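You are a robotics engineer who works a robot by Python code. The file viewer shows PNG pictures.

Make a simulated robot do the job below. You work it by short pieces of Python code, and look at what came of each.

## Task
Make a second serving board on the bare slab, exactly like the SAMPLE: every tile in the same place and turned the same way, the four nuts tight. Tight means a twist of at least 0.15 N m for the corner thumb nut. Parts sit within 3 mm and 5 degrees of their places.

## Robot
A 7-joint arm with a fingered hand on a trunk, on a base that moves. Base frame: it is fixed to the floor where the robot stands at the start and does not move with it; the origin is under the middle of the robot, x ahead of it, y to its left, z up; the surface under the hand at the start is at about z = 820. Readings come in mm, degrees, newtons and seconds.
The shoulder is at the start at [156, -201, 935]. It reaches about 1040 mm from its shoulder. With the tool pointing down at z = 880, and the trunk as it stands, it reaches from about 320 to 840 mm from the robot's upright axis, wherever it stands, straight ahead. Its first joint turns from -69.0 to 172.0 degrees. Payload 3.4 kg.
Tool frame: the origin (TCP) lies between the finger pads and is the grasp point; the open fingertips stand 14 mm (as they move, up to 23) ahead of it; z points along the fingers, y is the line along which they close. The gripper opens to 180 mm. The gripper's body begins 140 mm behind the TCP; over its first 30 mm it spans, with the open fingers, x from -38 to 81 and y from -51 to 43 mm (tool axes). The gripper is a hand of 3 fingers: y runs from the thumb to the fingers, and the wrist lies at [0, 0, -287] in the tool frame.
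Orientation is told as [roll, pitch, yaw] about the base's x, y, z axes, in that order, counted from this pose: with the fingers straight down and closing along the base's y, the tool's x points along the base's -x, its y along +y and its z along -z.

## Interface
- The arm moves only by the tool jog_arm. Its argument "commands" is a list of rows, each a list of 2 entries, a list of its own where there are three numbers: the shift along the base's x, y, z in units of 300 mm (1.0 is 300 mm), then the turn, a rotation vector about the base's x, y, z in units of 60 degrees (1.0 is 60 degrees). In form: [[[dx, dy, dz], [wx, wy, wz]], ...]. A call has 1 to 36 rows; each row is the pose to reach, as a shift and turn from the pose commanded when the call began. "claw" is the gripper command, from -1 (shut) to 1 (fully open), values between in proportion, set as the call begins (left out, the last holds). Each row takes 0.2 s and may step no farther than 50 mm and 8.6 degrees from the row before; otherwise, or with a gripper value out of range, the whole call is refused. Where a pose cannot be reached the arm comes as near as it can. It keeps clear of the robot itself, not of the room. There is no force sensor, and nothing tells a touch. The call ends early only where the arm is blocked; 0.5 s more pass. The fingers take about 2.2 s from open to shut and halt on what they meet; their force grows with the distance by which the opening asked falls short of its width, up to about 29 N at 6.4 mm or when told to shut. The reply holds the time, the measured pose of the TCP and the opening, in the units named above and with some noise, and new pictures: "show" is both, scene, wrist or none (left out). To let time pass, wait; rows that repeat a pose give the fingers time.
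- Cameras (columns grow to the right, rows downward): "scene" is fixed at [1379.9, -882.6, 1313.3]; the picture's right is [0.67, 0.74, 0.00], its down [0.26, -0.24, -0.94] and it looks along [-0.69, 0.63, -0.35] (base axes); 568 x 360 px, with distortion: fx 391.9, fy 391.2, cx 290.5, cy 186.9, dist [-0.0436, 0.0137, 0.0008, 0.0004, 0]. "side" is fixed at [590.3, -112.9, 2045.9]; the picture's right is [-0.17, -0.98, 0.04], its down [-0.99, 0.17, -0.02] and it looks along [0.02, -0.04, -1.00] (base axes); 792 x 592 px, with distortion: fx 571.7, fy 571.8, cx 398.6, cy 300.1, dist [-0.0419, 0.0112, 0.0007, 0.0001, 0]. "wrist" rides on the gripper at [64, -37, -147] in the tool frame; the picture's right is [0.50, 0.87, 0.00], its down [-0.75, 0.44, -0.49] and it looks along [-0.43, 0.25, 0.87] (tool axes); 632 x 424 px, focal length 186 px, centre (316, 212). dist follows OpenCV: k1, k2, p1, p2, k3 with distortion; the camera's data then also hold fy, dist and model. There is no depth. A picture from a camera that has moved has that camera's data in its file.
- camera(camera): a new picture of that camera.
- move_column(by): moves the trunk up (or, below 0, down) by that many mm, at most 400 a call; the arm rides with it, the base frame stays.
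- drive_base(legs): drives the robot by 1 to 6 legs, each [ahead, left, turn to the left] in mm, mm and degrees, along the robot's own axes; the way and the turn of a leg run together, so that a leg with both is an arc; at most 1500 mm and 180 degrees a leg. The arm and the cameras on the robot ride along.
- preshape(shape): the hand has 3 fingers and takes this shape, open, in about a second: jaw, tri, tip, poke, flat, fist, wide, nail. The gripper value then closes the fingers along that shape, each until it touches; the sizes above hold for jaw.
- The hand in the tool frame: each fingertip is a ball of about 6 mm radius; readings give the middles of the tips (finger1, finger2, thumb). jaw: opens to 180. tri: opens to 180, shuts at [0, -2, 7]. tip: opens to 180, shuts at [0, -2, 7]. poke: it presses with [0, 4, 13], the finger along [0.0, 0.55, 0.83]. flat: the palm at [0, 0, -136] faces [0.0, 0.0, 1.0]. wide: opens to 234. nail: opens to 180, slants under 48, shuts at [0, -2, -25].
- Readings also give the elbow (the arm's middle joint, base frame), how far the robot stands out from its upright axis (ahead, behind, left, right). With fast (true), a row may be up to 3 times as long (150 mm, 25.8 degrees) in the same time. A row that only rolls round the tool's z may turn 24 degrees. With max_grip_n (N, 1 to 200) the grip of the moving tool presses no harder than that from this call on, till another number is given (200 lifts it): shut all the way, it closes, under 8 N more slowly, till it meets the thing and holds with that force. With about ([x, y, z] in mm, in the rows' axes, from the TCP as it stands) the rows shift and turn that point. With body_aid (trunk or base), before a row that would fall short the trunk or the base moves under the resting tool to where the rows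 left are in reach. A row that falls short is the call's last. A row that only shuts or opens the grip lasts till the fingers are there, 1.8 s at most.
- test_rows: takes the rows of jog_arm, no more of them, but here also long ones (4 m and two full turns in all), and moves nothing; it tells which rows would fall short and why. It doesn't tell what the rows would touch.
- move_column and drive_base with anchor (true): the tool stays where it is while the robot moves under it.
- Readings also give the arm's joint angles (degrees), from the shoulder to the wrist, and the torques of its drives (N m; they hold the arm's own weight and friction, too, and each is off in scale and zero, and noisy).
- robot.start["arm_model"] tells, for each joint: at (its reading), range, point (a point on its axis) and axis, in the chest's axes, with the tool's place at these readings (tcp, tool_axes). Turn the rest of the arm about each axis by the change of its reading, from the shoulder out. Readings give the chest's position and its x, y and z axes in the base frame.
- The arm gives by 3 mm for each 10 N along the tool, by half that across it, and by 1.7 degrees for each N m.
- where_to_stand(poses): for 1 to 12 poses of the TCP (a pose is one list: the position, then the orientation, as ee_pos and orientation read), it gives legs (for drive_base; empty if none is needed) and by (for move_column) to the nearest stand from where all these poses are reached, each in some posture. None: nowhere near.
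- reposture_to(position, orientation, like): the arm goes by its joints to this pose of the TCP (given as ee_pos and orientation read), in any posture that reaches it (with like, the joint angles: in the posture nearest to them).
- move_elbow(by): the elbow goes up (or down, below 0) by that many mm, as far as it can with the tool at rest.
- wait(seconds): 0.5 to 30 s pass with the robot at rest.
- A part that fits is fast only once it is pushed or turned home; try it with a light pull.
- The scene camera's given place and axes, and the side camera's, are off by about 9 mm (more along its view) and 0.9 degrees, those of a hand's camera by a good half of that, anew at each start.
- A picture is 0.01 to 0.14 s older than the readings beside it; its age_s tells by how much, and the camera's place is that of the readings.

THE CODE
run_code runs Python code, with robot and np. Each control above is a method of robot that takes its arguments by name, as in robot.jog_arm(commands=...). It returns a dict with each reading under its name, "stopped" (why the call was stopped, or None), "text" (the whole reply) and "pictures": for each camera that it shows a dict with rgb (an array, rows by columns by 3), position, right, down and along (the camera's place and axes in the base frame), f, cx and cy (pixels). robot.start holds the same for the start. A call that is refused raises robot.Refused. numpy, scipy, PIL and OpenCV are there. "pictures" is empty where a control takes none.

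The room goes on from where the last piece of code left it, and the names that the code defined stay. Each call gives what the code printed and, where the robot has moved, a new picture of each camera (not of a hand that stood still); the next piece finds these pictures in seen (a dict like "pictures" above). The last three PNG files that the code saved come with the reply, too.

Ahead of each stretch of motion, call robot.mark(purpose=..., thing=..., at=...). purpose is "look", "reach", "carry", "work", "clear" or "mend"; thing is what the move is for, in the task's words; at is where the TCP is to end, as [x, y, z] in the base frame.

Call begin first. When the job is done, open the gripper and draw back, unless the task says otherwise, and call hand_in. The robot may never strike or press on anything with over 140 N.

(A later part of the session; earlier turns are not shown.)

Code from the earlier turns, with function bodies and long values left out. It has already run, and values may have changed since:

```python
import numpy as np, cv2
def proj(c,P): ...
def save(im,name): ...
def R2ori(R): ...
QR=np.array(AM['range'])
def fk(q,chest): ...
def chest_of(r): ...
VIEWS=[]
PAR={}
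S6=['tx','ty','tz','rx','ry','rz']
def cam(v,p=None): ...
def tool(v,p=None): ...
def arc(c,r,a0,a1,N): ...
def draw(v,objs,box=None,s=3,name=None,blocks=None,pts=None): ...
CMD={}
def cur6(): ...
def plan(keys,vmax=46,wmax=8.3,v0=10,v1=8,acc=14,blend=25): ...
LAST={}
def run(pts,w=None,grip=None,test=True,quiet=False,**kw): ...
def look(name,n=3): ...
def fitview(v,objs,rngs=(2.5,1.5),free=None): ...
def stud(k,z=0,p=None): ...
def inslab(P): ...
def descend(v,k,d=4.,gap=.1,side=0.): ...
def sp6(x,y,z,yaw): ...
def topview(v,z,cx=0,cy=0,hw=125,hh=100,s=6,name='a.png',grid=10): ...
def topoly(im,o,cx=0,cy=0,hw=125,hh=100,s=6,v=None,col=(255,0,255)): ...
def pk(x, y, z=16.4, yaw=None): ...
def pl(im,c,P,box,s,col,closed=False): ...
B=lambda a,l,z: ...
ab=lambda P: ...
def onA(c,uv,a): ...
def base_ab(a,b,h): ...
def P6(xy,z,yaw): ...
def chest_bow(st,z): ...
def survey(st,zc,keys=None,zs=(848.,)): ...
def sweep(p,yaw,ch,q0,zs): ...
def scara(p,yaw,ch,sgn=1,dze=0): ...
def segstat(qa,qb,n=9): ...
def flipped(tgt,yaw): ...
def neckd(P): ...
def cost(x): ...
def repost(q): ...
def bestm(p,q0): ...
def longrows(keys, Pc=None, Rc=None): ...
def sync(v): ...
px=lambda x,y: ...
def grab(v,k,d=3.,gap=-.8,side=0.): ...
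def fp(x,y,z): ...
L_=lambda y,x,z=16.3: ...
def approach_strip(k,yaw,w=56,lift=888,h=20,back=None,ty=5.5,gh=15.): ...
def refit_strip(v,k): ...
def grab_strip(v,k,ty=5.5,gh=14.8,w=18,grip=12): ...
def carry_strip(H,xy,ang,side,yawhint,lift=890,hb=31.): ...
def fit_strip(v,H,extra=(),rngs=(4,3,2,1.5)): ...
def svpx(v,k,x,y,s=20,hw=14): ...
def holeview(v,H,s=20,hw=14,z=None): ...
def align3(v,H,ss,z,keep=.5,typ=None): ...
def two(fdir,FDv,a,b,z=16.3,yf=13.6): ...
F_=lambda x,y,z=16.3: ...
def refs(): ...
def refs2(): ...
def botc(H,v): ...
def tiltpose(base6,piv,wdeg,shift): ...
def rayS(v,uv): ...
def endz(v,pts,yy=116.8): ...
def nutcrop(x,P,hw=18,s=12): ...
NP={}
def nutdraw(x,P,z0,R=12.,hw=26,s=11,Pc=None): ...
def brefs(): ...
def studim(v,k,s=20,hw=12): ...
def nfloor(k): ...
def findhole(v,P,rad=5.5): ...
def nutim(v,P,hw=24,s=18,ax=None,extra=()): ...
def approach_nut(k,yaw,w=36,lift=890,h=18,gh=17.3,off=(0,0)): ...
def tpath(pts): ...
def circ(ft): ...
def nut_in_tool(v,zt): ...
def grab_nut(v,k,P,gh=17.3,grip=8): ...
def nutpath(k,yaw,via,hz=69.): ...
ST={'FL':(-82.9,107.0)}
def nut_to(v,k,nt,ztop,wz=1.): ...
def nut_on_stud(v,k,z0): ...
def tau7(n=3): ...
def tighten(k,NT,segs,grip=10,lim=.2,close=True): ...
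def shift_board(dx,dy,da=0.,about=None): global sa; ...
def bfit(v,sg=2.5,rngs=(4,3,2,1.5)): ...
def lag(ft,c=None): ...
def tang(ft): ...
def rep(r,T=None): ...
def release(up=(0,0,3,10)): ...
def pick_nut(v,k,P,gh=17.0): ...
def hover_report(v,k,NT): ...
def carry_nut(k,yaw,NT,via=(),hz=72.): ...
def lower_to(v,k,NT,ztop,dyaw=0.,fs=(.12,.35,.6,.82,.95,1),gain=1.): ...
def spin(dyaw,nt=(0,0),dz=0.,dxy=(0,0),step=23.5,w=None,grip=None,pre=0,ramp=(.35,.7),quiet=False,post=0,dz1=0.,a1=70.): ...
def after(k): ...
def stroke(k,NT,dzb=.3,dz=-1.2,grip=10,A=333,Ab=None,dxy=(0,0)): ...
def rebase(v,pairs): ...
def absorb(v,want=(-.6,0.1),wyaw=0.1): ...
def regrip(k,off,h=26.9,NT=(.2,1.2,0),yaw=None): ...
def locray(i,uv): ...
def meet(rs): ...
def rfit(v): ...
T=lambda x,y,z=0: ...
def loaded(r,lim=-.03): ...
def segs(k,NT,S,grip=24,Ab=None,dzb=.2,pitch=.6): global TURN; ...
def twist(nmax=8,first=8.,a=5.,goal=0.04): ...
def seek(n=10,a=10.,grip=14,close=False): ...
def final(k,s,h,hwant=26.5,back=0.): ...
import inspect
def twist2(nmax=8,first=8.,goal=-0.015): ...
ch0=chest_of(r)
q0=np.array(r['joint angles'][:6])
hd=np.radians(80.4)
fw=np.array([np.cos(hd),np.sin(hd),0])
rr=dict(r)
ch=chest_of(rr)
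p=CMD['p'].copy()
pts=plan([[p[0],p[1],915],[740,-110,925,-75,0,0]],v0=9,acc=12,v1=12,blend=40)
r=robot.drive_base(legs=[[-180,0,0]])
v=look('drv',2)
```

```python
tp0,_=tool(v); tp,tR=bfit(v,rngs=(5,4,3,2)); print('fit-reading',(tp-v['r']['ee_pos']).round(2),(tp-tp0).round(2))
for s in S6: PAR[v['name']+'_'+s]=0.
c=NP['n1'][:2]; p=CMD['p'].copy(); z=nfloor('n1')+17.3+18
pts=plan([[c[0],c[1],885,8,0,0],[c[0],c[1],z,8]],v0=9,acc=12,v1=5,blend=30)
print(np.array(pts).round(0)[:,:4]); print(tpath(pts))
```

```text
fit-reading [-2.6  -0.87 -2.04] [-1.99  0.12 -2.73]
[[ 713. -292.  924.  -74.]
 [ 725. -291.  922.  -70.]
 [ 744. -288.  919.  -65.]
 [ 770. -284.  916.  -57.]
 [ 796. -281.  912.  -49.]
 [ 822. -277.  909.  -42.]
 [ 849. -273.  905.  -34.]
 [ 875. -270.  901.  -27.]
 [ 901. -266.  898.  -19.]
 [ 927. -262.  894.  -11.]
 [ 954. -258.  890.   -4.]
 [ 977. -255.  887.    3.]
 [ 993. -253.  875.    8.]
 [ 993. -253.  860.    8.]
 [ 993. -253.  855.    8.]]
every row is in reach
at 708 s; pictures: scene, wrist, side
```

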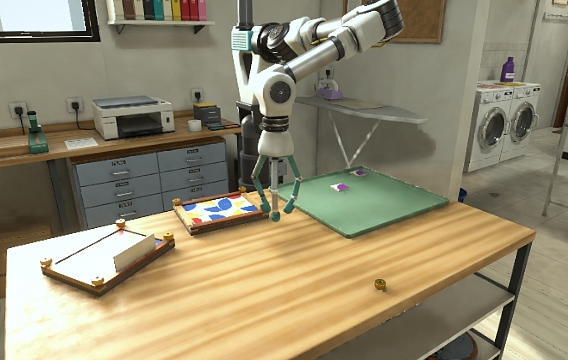

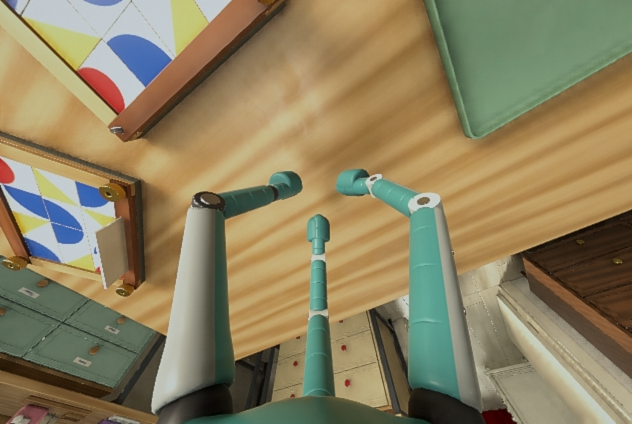

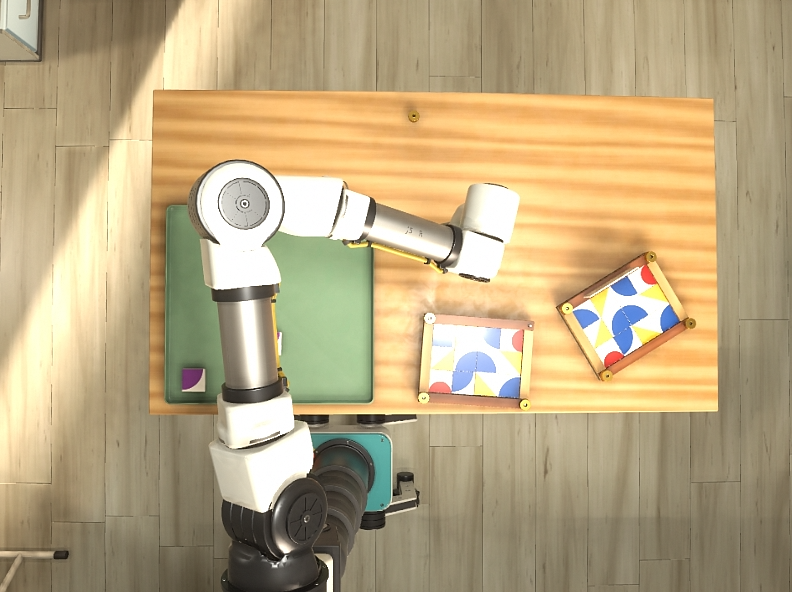

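```python
robot.mark(purpose='reach',thing='nut',at=[993.4,-252.7,837.])
r=run(pts,w=36); v=look('n1pre',3); print(v['r']['joint angles'])
P,rr=findhole(v,NP['n1']); tp,tR=tool(v); print(P.round(2),rr,'in tool',((P-tp)@tR).round(2),'tool-cmd',(tp-CMD['p']).round(2))
save(nutim(v,P,24,22),'a.png')
```

```text
yaw 8 err [-1.4  1.7 -0.2] ye -0.2 tau [0.73, -0.07, -0.27] tips [[22.2, 13.5, 8.3], [-21.0, 12.0, 6.9], [-0.3, -23.9, 7.5]] tang [ 0.6  0.1 -0.3] [1.  0.8] 24.7 
[-37.4, 90.2, -110.2, 53.3, 70.1, 65.0, 23.5]
[ 993.65 -252.07  835.08] 2.8939418449784196 in tool [-0.64 -0.33 19.57] tool-cmd [-0.41  0.84 -0.63]
at 712 s; pictures: scene, wrist, side, a.png
```

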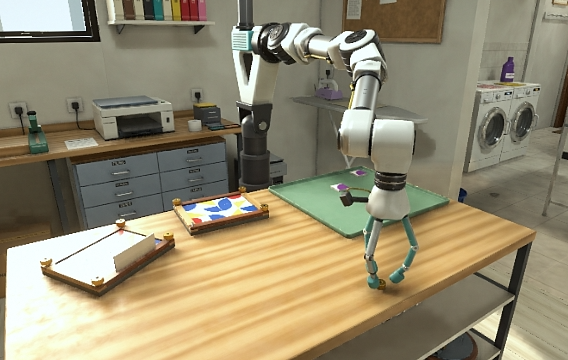

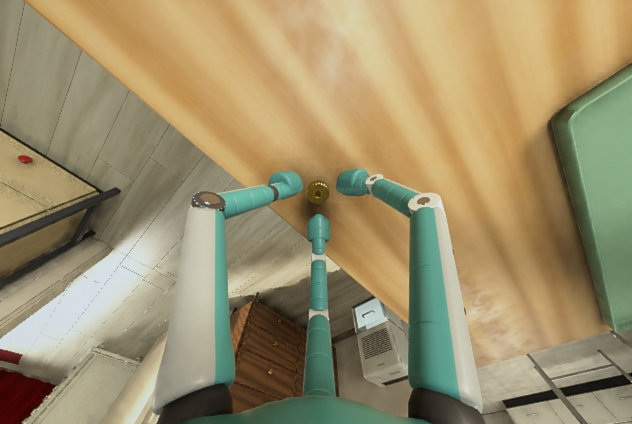

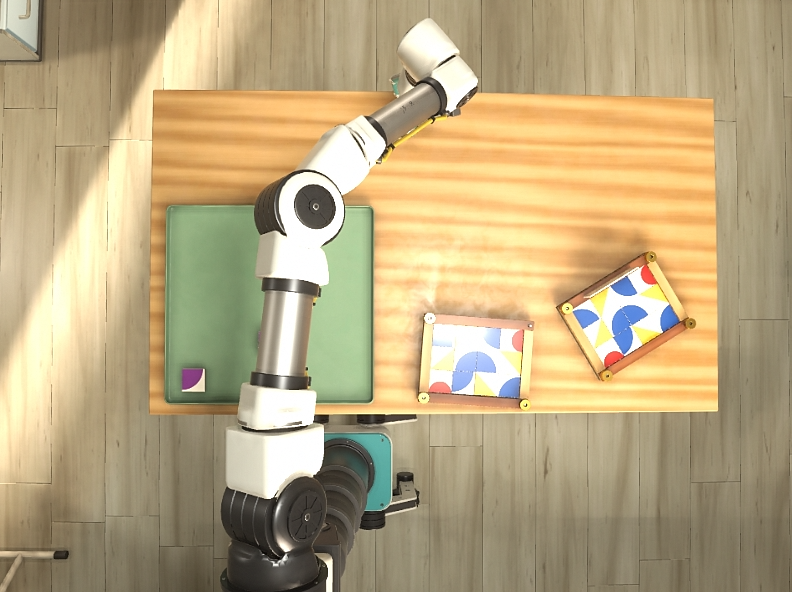

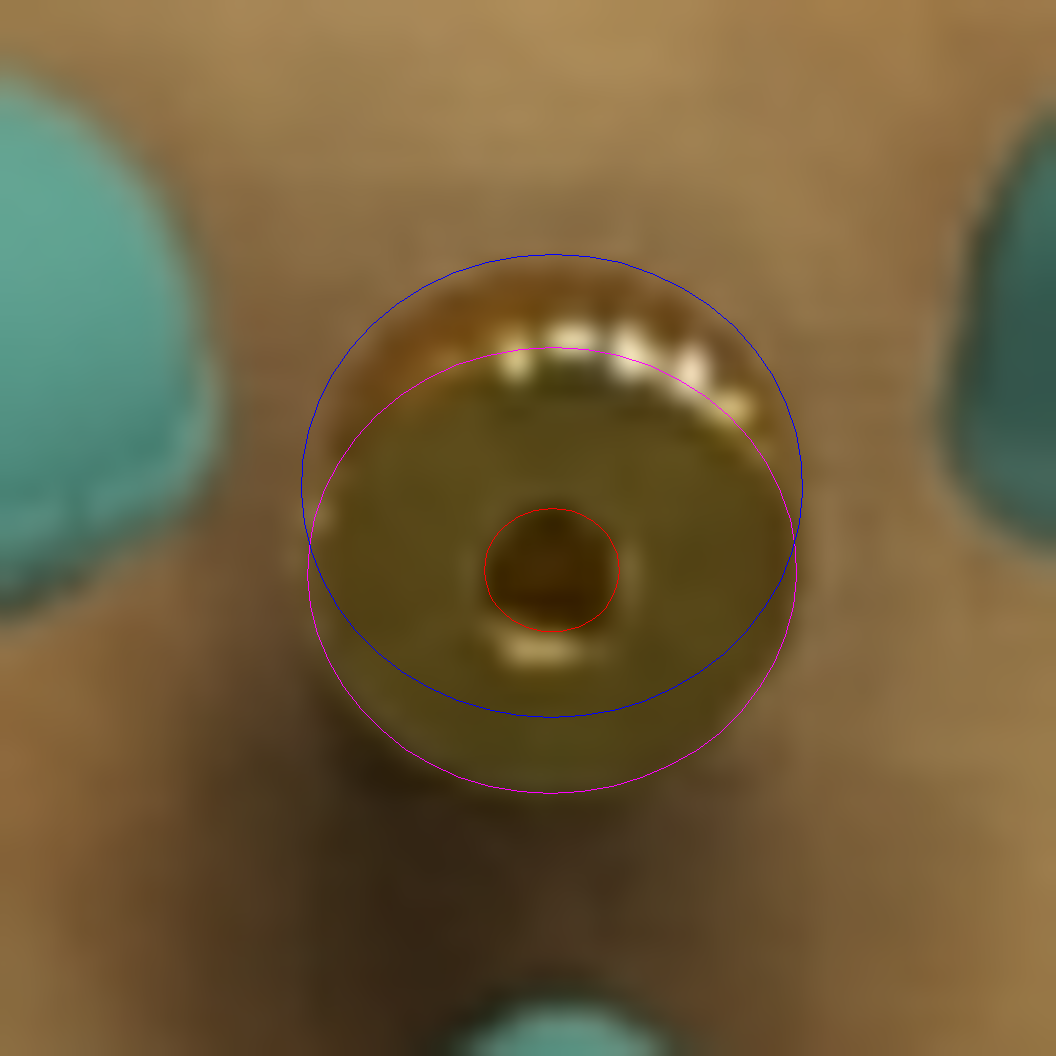

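```python
v,nt=pick_nut(v,'n1',P); r=v['r']; rep(r)
```

```text
yaw 8 err [0.7 1.4 1.4] ye -0.2 tau [0.6, -0.06, -0.1] tips [[22.2, 13.5, 8.3], [-21.0, 12.0, 6.9], [-0.3, -23.9, 7.5]] tang [ 0.6  0.1 -0.3] [1.  0.8] 24.7 
before closing: nut in tool [0.2  0.07 3.25]
yaw 8 err [0.7 1.4 1. ] ye -0.2 tau [0.71, 0.07, -0.22] tips [[14.3, 7.8, 7.2], [-14.9, 9.1, 7.7], [-0.2, -13.9, 6.3]] tang [-0.4 -0.4 -0.2] [-0.6  2.1] 16.0 
nut in tool [-0.36  1.84  2.9 ] [ 994.62 -250.67  835.08] 2.806282976726957
yaw 8 err [0.7 1.4 1. ] ye -0.2 tau [0.71, 0.07, -0.22] tips [[14.3, 7.8, 7.2], [-14.9, 9.1, 7.7], [-0.2, -13.9, 6.3]] tang [-0.4 -0.4 -0.2] [-0.6  2.1] 16.0
at 716 s; pictures: scene, wrist, side, a.png
```

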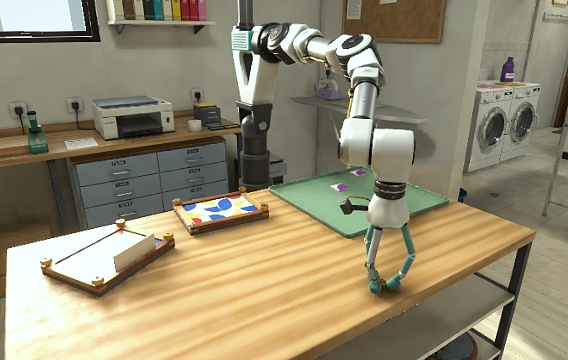

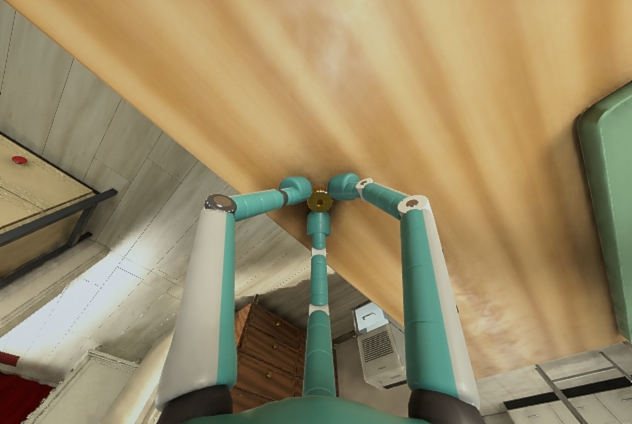

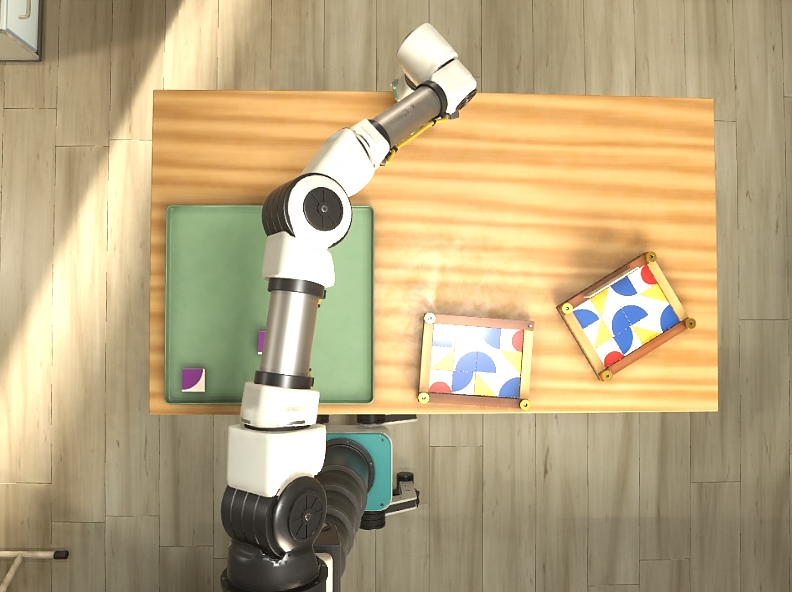

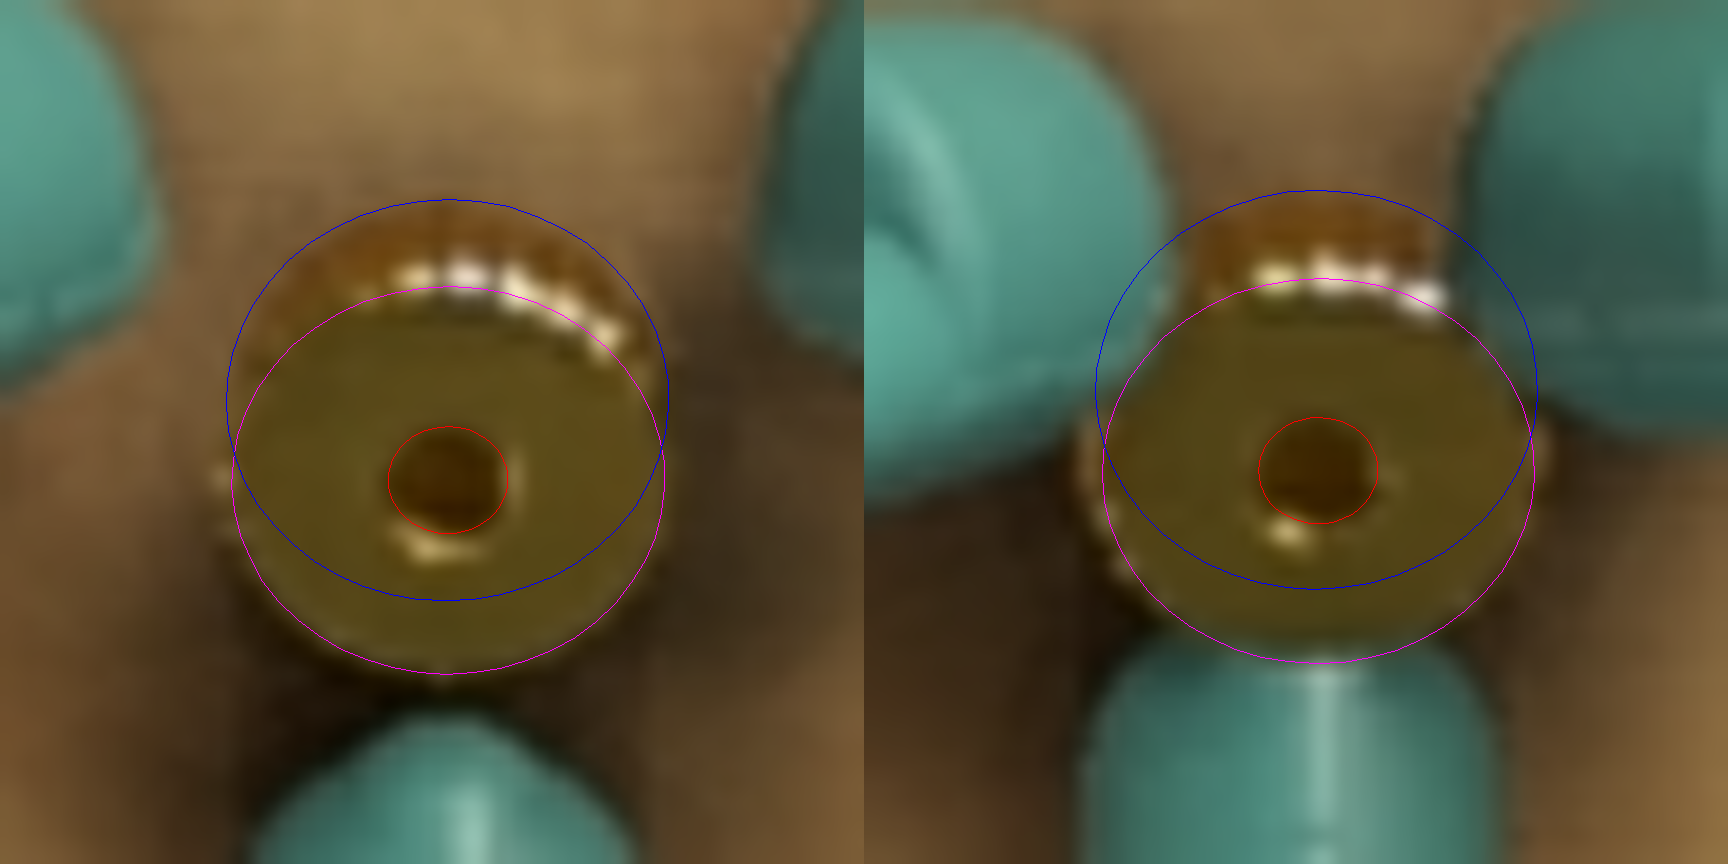

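```python
for x in VIEWS:
    if x['name'].startswith(('n3gr','n2gr','n4gr','n1gr')):
        k=x['name'][:2]; tp,tR=tool(x); 
        Pq=tp+tR@np.array([0,1.7,0]); Pq[2]=nfloor(k)+15.1
        P2,rr=findhole(x,Pq); print(x['name'],((P2-tp)@tR).round(2),proj(cam(x),P2).round(2),'reading z',x['r']['ee_pos'][2]-nfloor(k),'cmd',(x['cmd'][2]-nfloor(k)).round(2),x['r']['fingertips'],circ(x['r']['fingertips']))
NT=np.array([-.05,1.65,2.1])
pts=nutpath('RR',105,[],72.); print(np.array(pts).round(0)[:,:4]); print(tpath(pts))
```

```text
n3gr162 [0.8  1.55 2.27] [320.11 201.22] reading z 17.049999999999955 cmd 17.64 [[14.9, 9.9, 7.0], [-14.0, 8.0, 6.1], [0.0, -14.0, 6.9]] (array([0.9049215 , 2.03040459]), np.float64(16.055925828669892))
n2gr182 [-0.79  1.61  2.16] [319.3  202.62] reading z 17.220000000000027 cmd 16.5 [[14.3, 8.4, 8.3], [-14.8, 8.0, 7.6], [-0.5, -13.6, 7.2]] (array([-0.16689475,  2.15409283]), np.float64(15.757614032442097))
n4gr200 [-0.2   3.68  2.27] [321.54 203.08] reading z 17.019999999999982 cmd 17.4 [[12.7, 8.0, 7.1], [-15.3, 8.2, 6.7], [-0.2, -12.3, 5.5]] (array([-1.33876843,  2.67241935]), np.float64(15.015662979451525))
n1gr224 [-0.36  1.84  2.9 ] [319.74 202.02] reading z 18.319999999999936 cmd 17.31 [[14.3, 7.8, 7.2], [-14.9, 9.1, 7.7], [-0.2, -13.9, 6.3]] (array([-0.58485877,  2.05163374]), np.float64(15.956275733942508))
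[[ 994. -253.  846.    8.]
 [ 994. -253.  864.    8.]
 [ 993. -254.  891.    8.]
 [ 965. -263.  907.   14.]
 [ 926. -276.  907.   22.]
 [ 887. -289.  907.   29.]
 [ 849. -302.  907.   37.]
 [ 810. -315.  907.   45.]
 [ 771. -328.  907.   53.]
 [ 732. -341.  907.   60.]
 [ 693. -354.  907.   68.]
 [ 654. -367.  907.   76.]
 [ 615. -380.  907.   84.]
 [ 577. -392.  907.   91.]
 [ 547. -402.  906.   97.]
 [ 526. -409.  906.  102.]
 [ 514. -414.  906.  104.]
 [ 509. -415.  906.  105.]]
every row is in reach
at 716 s; pictures: scene, wrist, side
```

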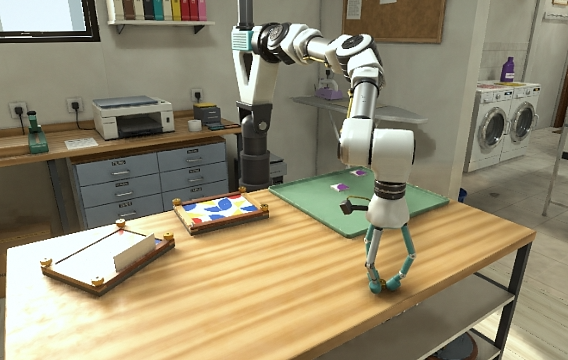

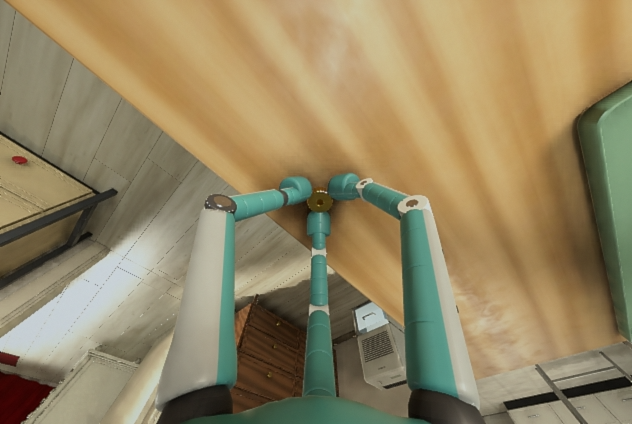

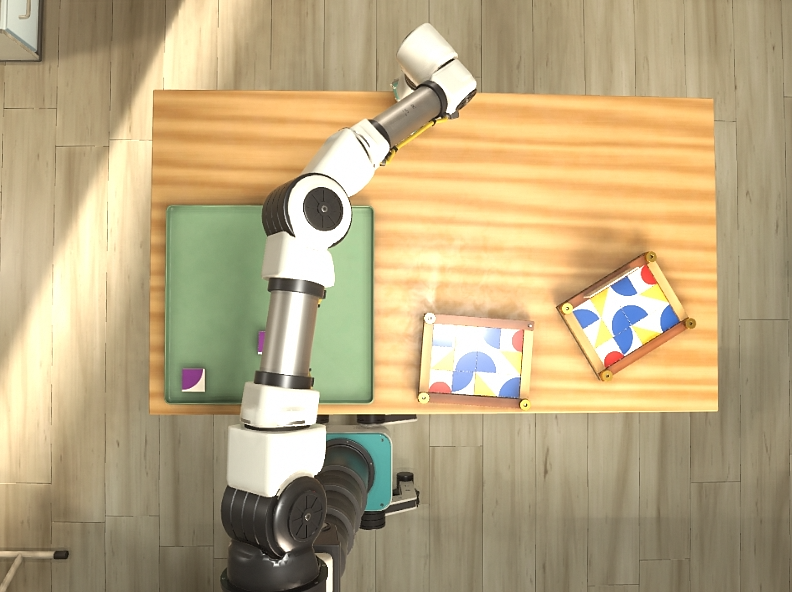

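```python
v=carry_nut('RR',105,NT); P,nt=hover_report(v,'RR',NT); print(v['r']['joint angles'])
im,b=studim(v,'RR'); im2=nutim(v,P,24,10); save(np.hstack([im,im2]),'a.png')
```

```text
after lift [[14.3, 7.8, 7.2], [-14.9, 9.1, 7.7], [-0.2, -13.9, 6.3]] (array([-0.58485877,  2.05163374]), np.float64(15.956275733942508))
yaw 105 err [-2.3  1.6 -0.3] ye 0.0 tau [0.85, -0.04, -0.18] tips [[14.3, 7.8, 7.2], [-14.5, 9.3, 6.8], [-0.2, -13.9, 6.3]] tang [-0.4 -0.8 -0.2] [-0.4  2. ] 15.9 
tool-cmd [-2.92  1.22 -1.79] tilt [0.23 0.1  0.04] tool in slab [  81.   -105.6    71.41] q7 -151.8
nut in tool [0.05 1.87 2.1 ] in slab [  79.38 -106.54   69.31] r 3.00
[-46.2, 74.0, -123.2, 113.9, 103.5, 86.6, -151.8]
at 721 s; pictures: scene, wrist, side, a.png
```

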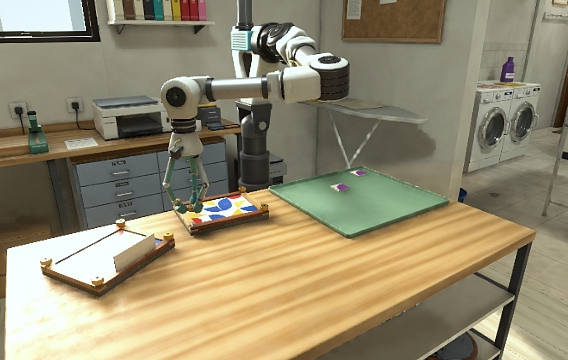

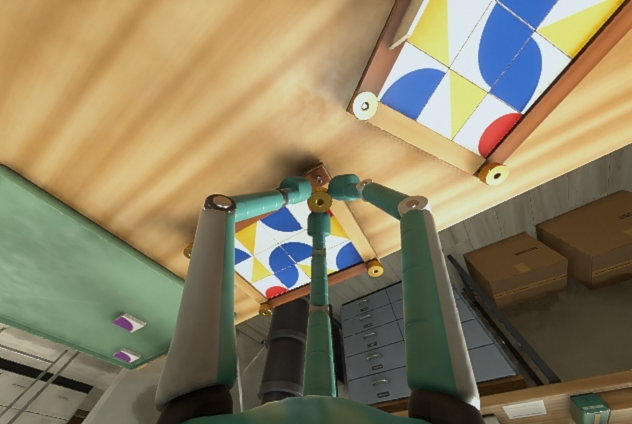

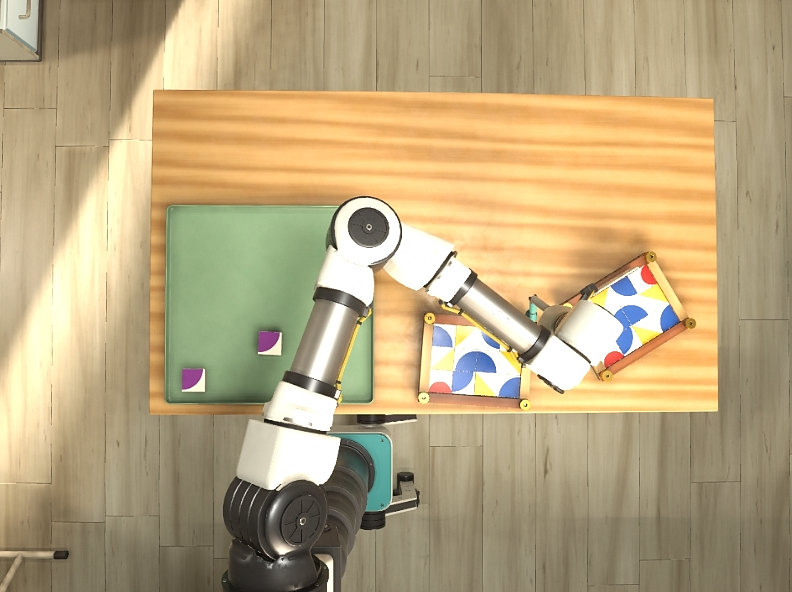

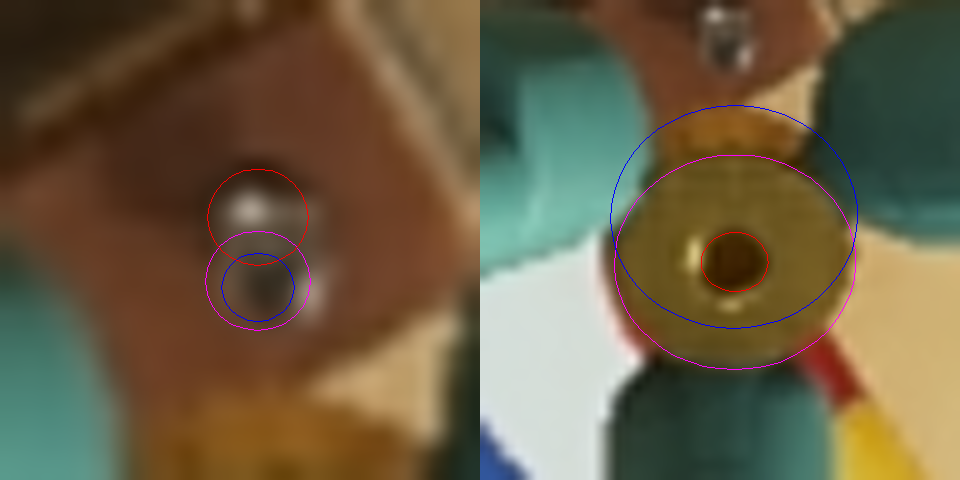

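```python
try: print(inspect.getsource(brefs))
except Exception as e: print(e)
print(brefs()); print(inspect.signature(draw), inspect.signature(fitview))
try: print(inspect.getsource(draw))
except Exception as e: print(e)
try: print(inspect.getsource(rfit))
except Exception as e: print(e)
c=cam(v); box=[225,150,395,325]; s=8
im=cv2.resize(v['rgb'][box[1]:box[3],box[0]:box[2]],None,fx=s,fy=s,interpolation=cv2.INTER_CUBIC)
for k in ST:
    pl(im,c,arc(stud(k,26.2 if k!='RR' else 22.6),3.1 if k!='RR' else 2.05,0,360,25)[0],box,s,(0,255,255),True)
save(im,'a.png')
```

```text
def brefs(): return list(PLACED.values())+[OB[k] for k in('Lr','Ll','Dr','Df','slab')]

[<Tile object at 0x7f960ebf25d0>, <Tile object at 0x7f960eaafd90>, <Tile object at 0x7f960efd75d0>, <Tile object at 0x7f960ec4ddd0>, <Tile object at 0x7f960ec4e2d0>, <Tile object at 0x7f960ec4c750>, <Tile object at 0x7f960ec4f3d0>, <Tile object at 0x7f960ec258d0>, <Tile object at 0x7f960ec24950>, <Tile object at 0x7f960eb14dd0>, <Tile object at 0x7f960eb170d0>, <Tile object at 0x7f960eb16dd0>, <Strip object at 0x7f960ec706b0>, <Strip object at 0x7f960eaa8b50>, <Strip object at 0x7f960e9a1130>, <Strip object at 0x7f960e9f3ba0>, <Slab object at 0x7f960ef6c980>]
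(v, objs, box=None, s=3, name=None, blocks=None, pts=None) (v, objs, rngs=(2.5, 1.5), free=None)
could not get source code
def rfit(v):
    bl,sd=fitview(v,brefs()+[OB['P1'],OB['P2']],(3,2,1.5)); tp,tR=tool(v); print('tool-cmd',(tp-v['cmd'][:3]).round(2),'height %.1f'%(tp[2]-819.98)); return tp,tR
at 721 s; pictures: a.png
```

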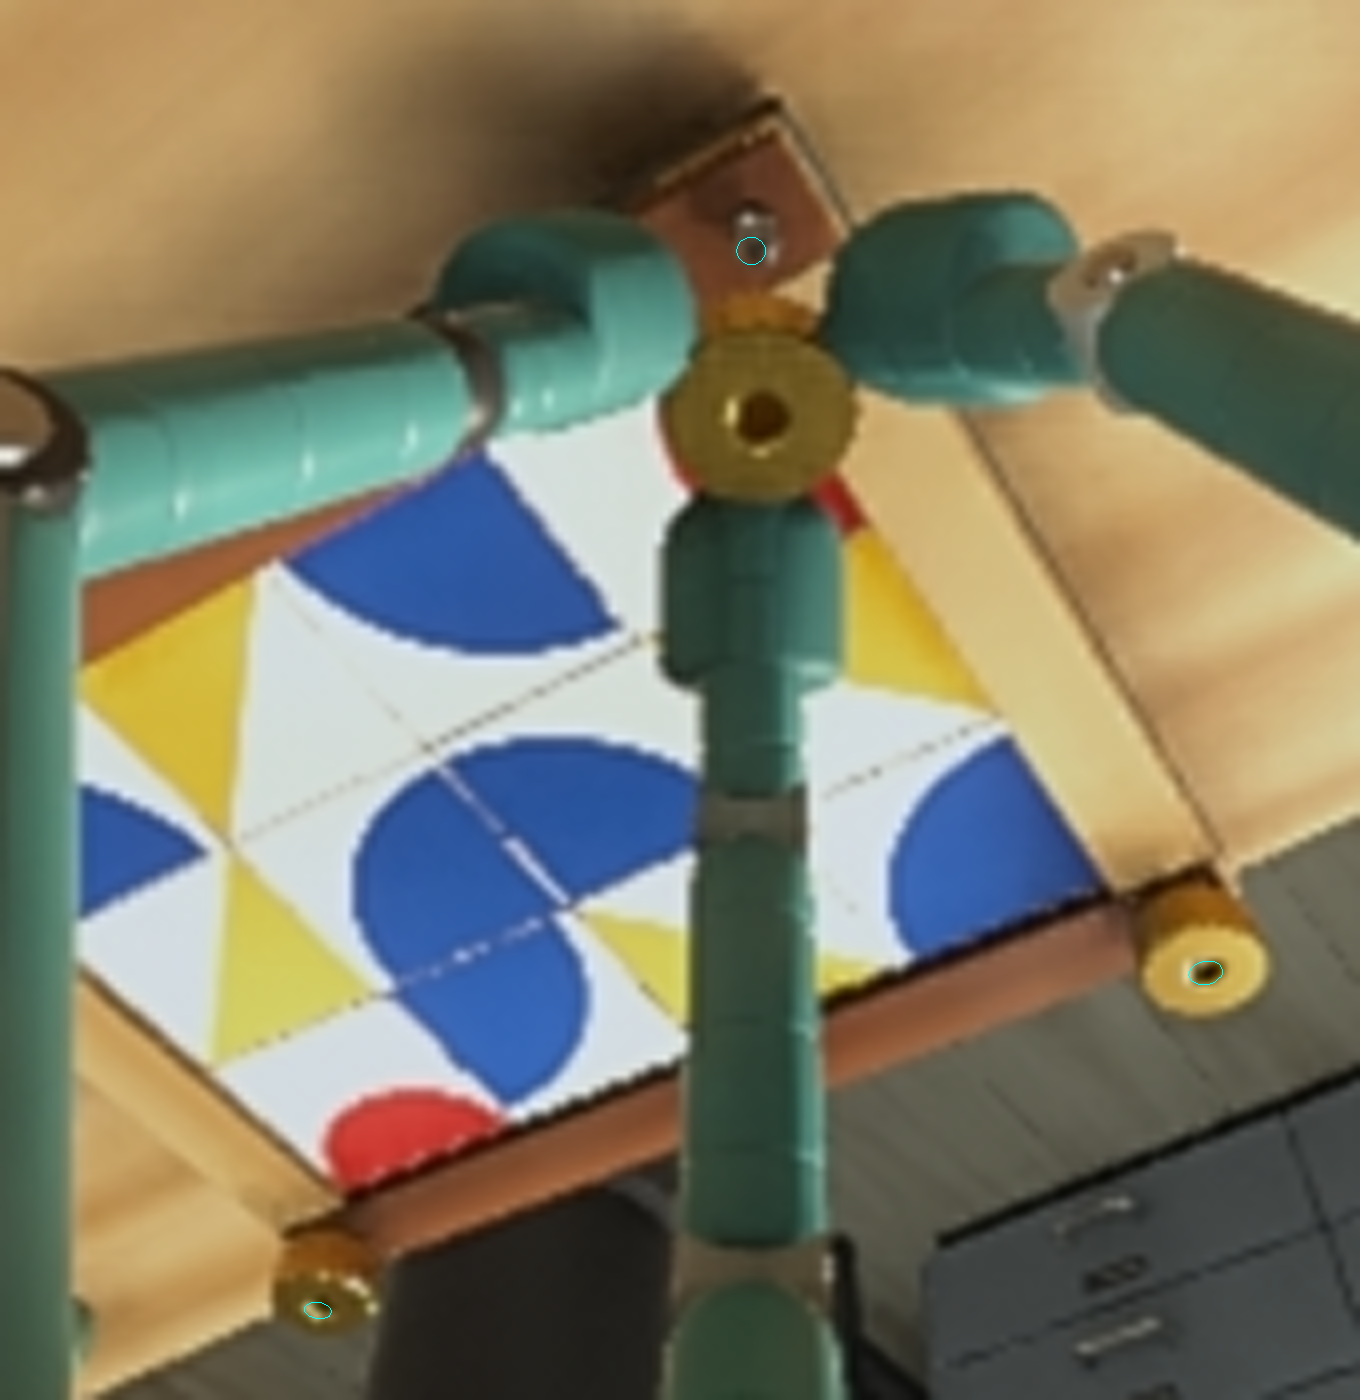

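```python
ST['RR']=(82.4,-106.8); NT=np.array([0.0,1.85,2.1])
v,P,nt=lower_to(v,'RR',NT,41,dyaw=12,gain=.9)
print('off stud',(inslab(P)[:2]-ST['RR']).round(2)); im2=nutim(v,P,30,16,extra=[(arc(stud('RR',22.6),3,0,360,25)[0],(0,255,255))]); save(im2,'a.png')
```

```text
shift [  2.72  -0.28 -28.31]
yaw 117 err [-0.2  0.6 -0.1] ye -0.1 tau [0.84, -0.04, -0.25] tips [[14.3, 7.8, 7.2], [-14.5, 9.3, 6.8], [-0.2, -13.9, 6.3]] tang [-0.4 -0.8 -0.2] [-0.4  2. ] 15.9 
tool-cmd [-1.56  1.47 -1.62] tilt [ 0.29 -0.02 -0.19] tool in slab [  84.77 -104.99   43.27] q7 -163.1
nut in tool [-0.07  1.76  2.1 ] in slab [  83.38 -106.08   41.17] r 3.02
off stud [0.98 0.72]
at 723 s; pictures: scene, wrist, side, a.png
```

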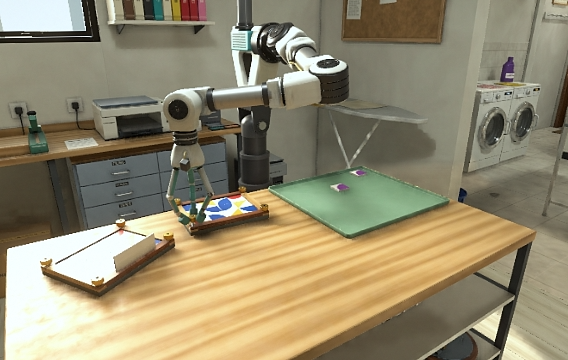

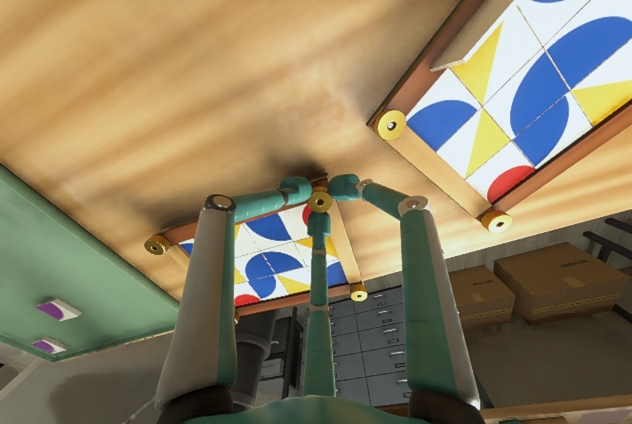

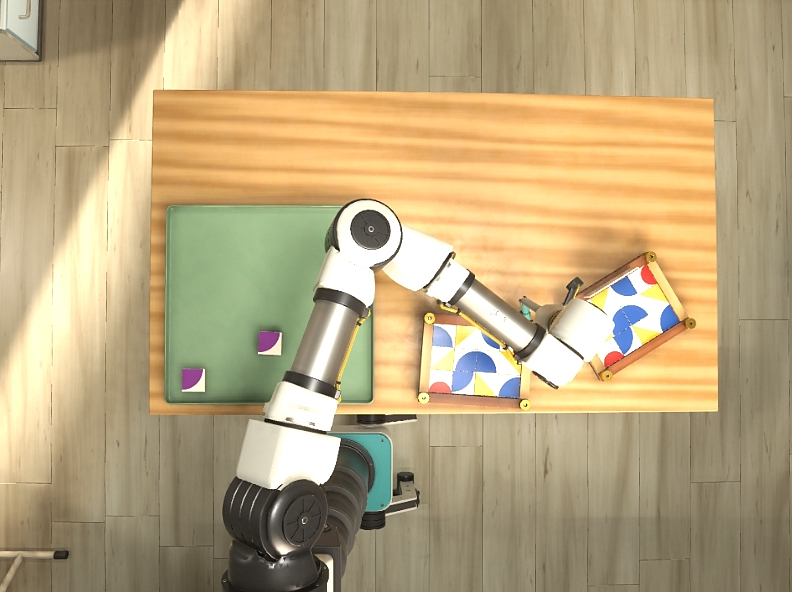

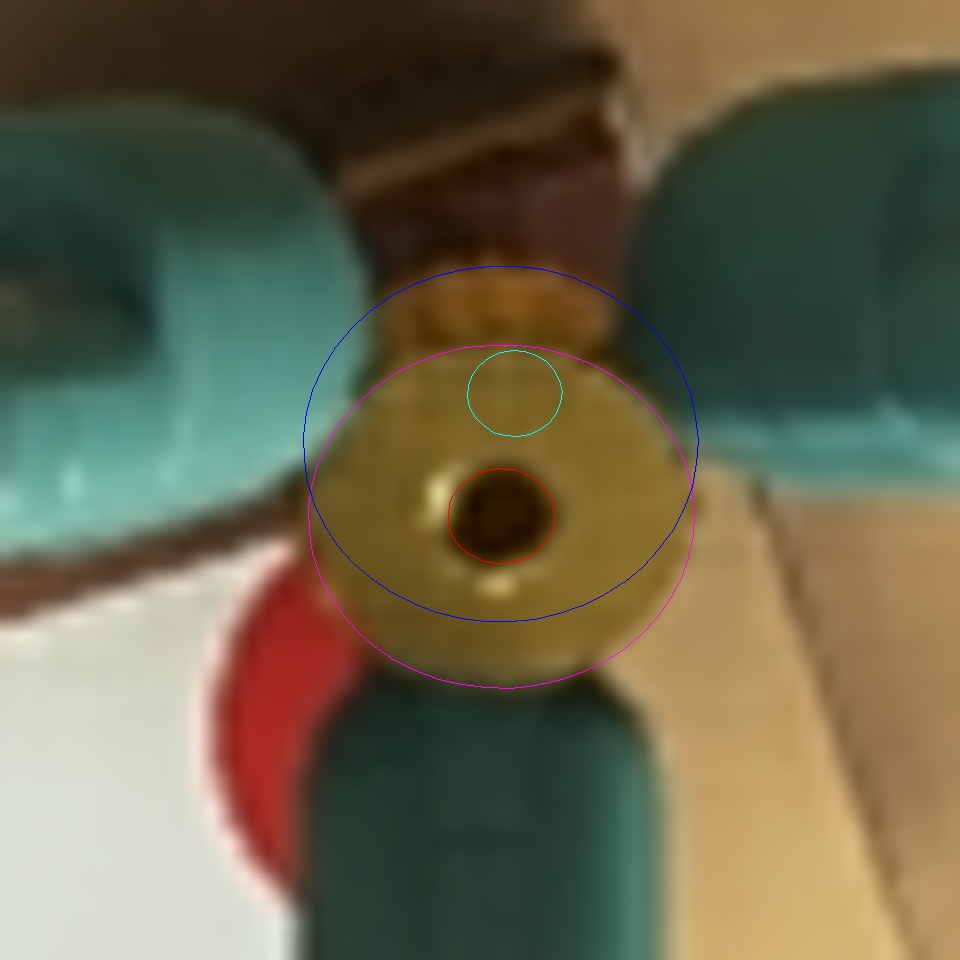

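```python
robot.mark(purpose='work',thing='nut',at=[float(x) for x in stud('RR',28)])
v,P,nt=lower_to(v,'RR',NT,34.5,dyaw=-12,fs=(.17,.36,.55,.72,.88,1),gain=.85); rep(v['r'])
print('off stud',(inslab(P)[:2]-ST['RR']).round(2)); save(nutim(v,P,30,16),'a.png')
```

```text
shift [-0.82 -0.52 -6.66]
yaw 105 err [0.3 0.9 0.5] ye 0.3 tau [0.72, 0.45, -0.17] tips [[14.3, 7.8, 7.2], [-14.5, 9.3, 6.8], [-0.2, -13.9, 6.3]] tang [-0.4 -0.8 -0.2] [-0.4  2. ] 15.9 
tool-cmd [-1.82  1.33 -1.69] tilt [0.12 0.32 0.16] tool in slab [  83.95 -106.03   36.54] q7 -151.2
nut in tool [0.14 2.14 2.11] in slab [  82.13 -107.18   34.44] r 3.02
yaw 105 err [0.3 0.9 0.5] ye 0.3 tau [0.72, 0.45, -0.17] tips [[14.3, 7.8, 7.2], [-14.5, 9.3, 6.8], [-0.2, -13.9, 6.3]] tang [-0.4 -0.8 -0.2] [-0.4  2. ] 15.9 
off stud [-0.27 -0.38]
at 724 s; pictures: scene, wrist, side, a.png
```

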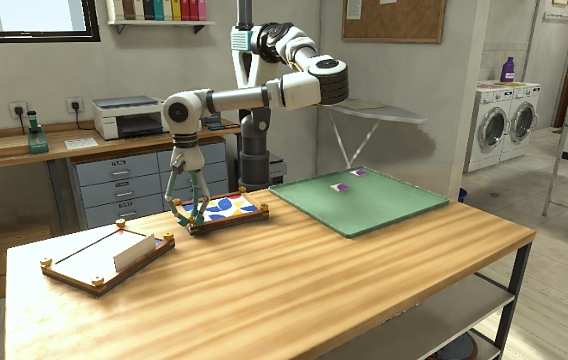

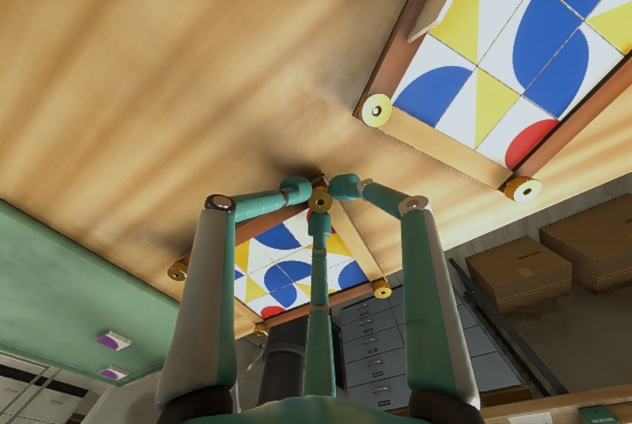

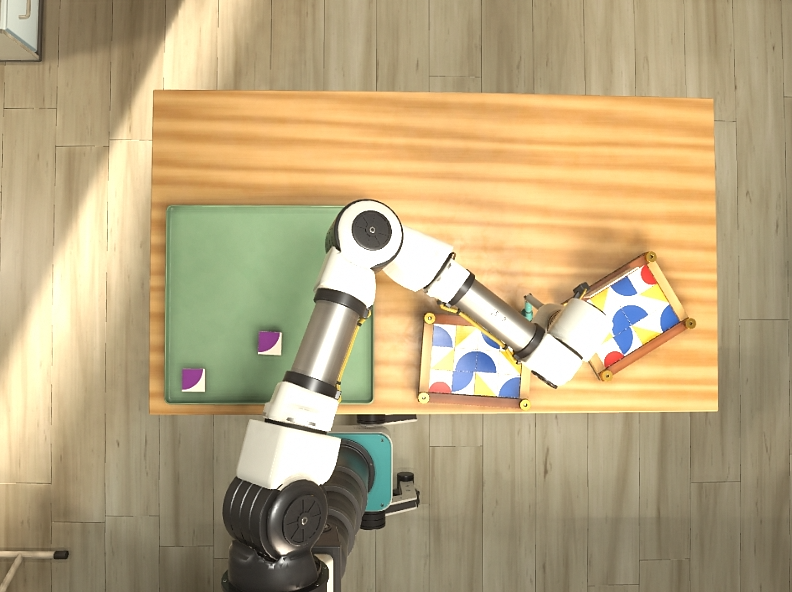

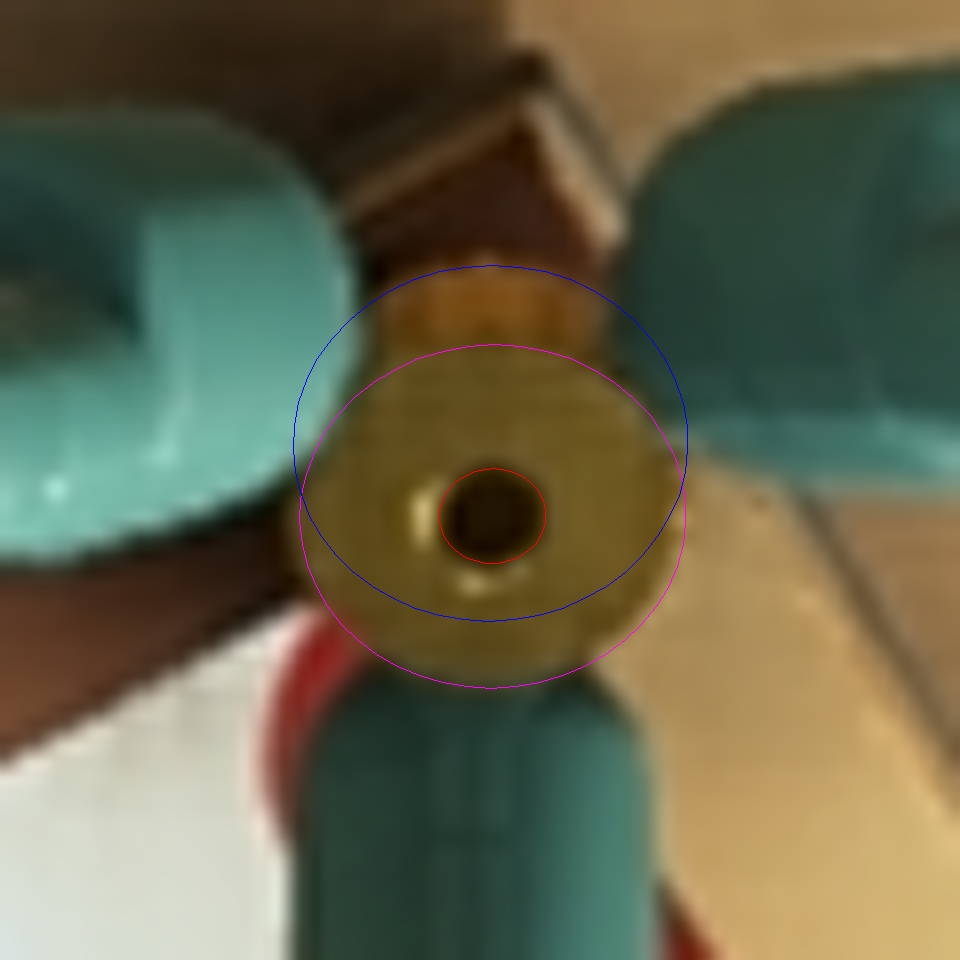

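```python
NT=np.array([0.1,1.9,2.1])
r=spin(-316,NT,dz1=-4.8,dz=-1.1,a1=75,step=21); TURN=328
v,Q=after('RR'); save(nutim(v,Q,30,16),'a.png')
```

```text
t 728 q7 164 yaw -211 err [ 0.   1.2 -0.2] ye -0.3 tau [0.06, 0.32, -0.09] tips [[14.6, 9.6, 7.6], [-14.0, 8.9, 6.2], [-0.4, -13.1, 6.7]] tang [ 1.  -0.7 -0.4] [0.5 2.6] 15.8 
tool-cmd [-2.07  0.67 -0.39] tool [  82.71 -105.89   31.94] nut top [  82.68 -107.97   31.8 ] in tool [0.6  1.99 0.13]
at 728 s; pictures: scene, wrist, side, a.png
```

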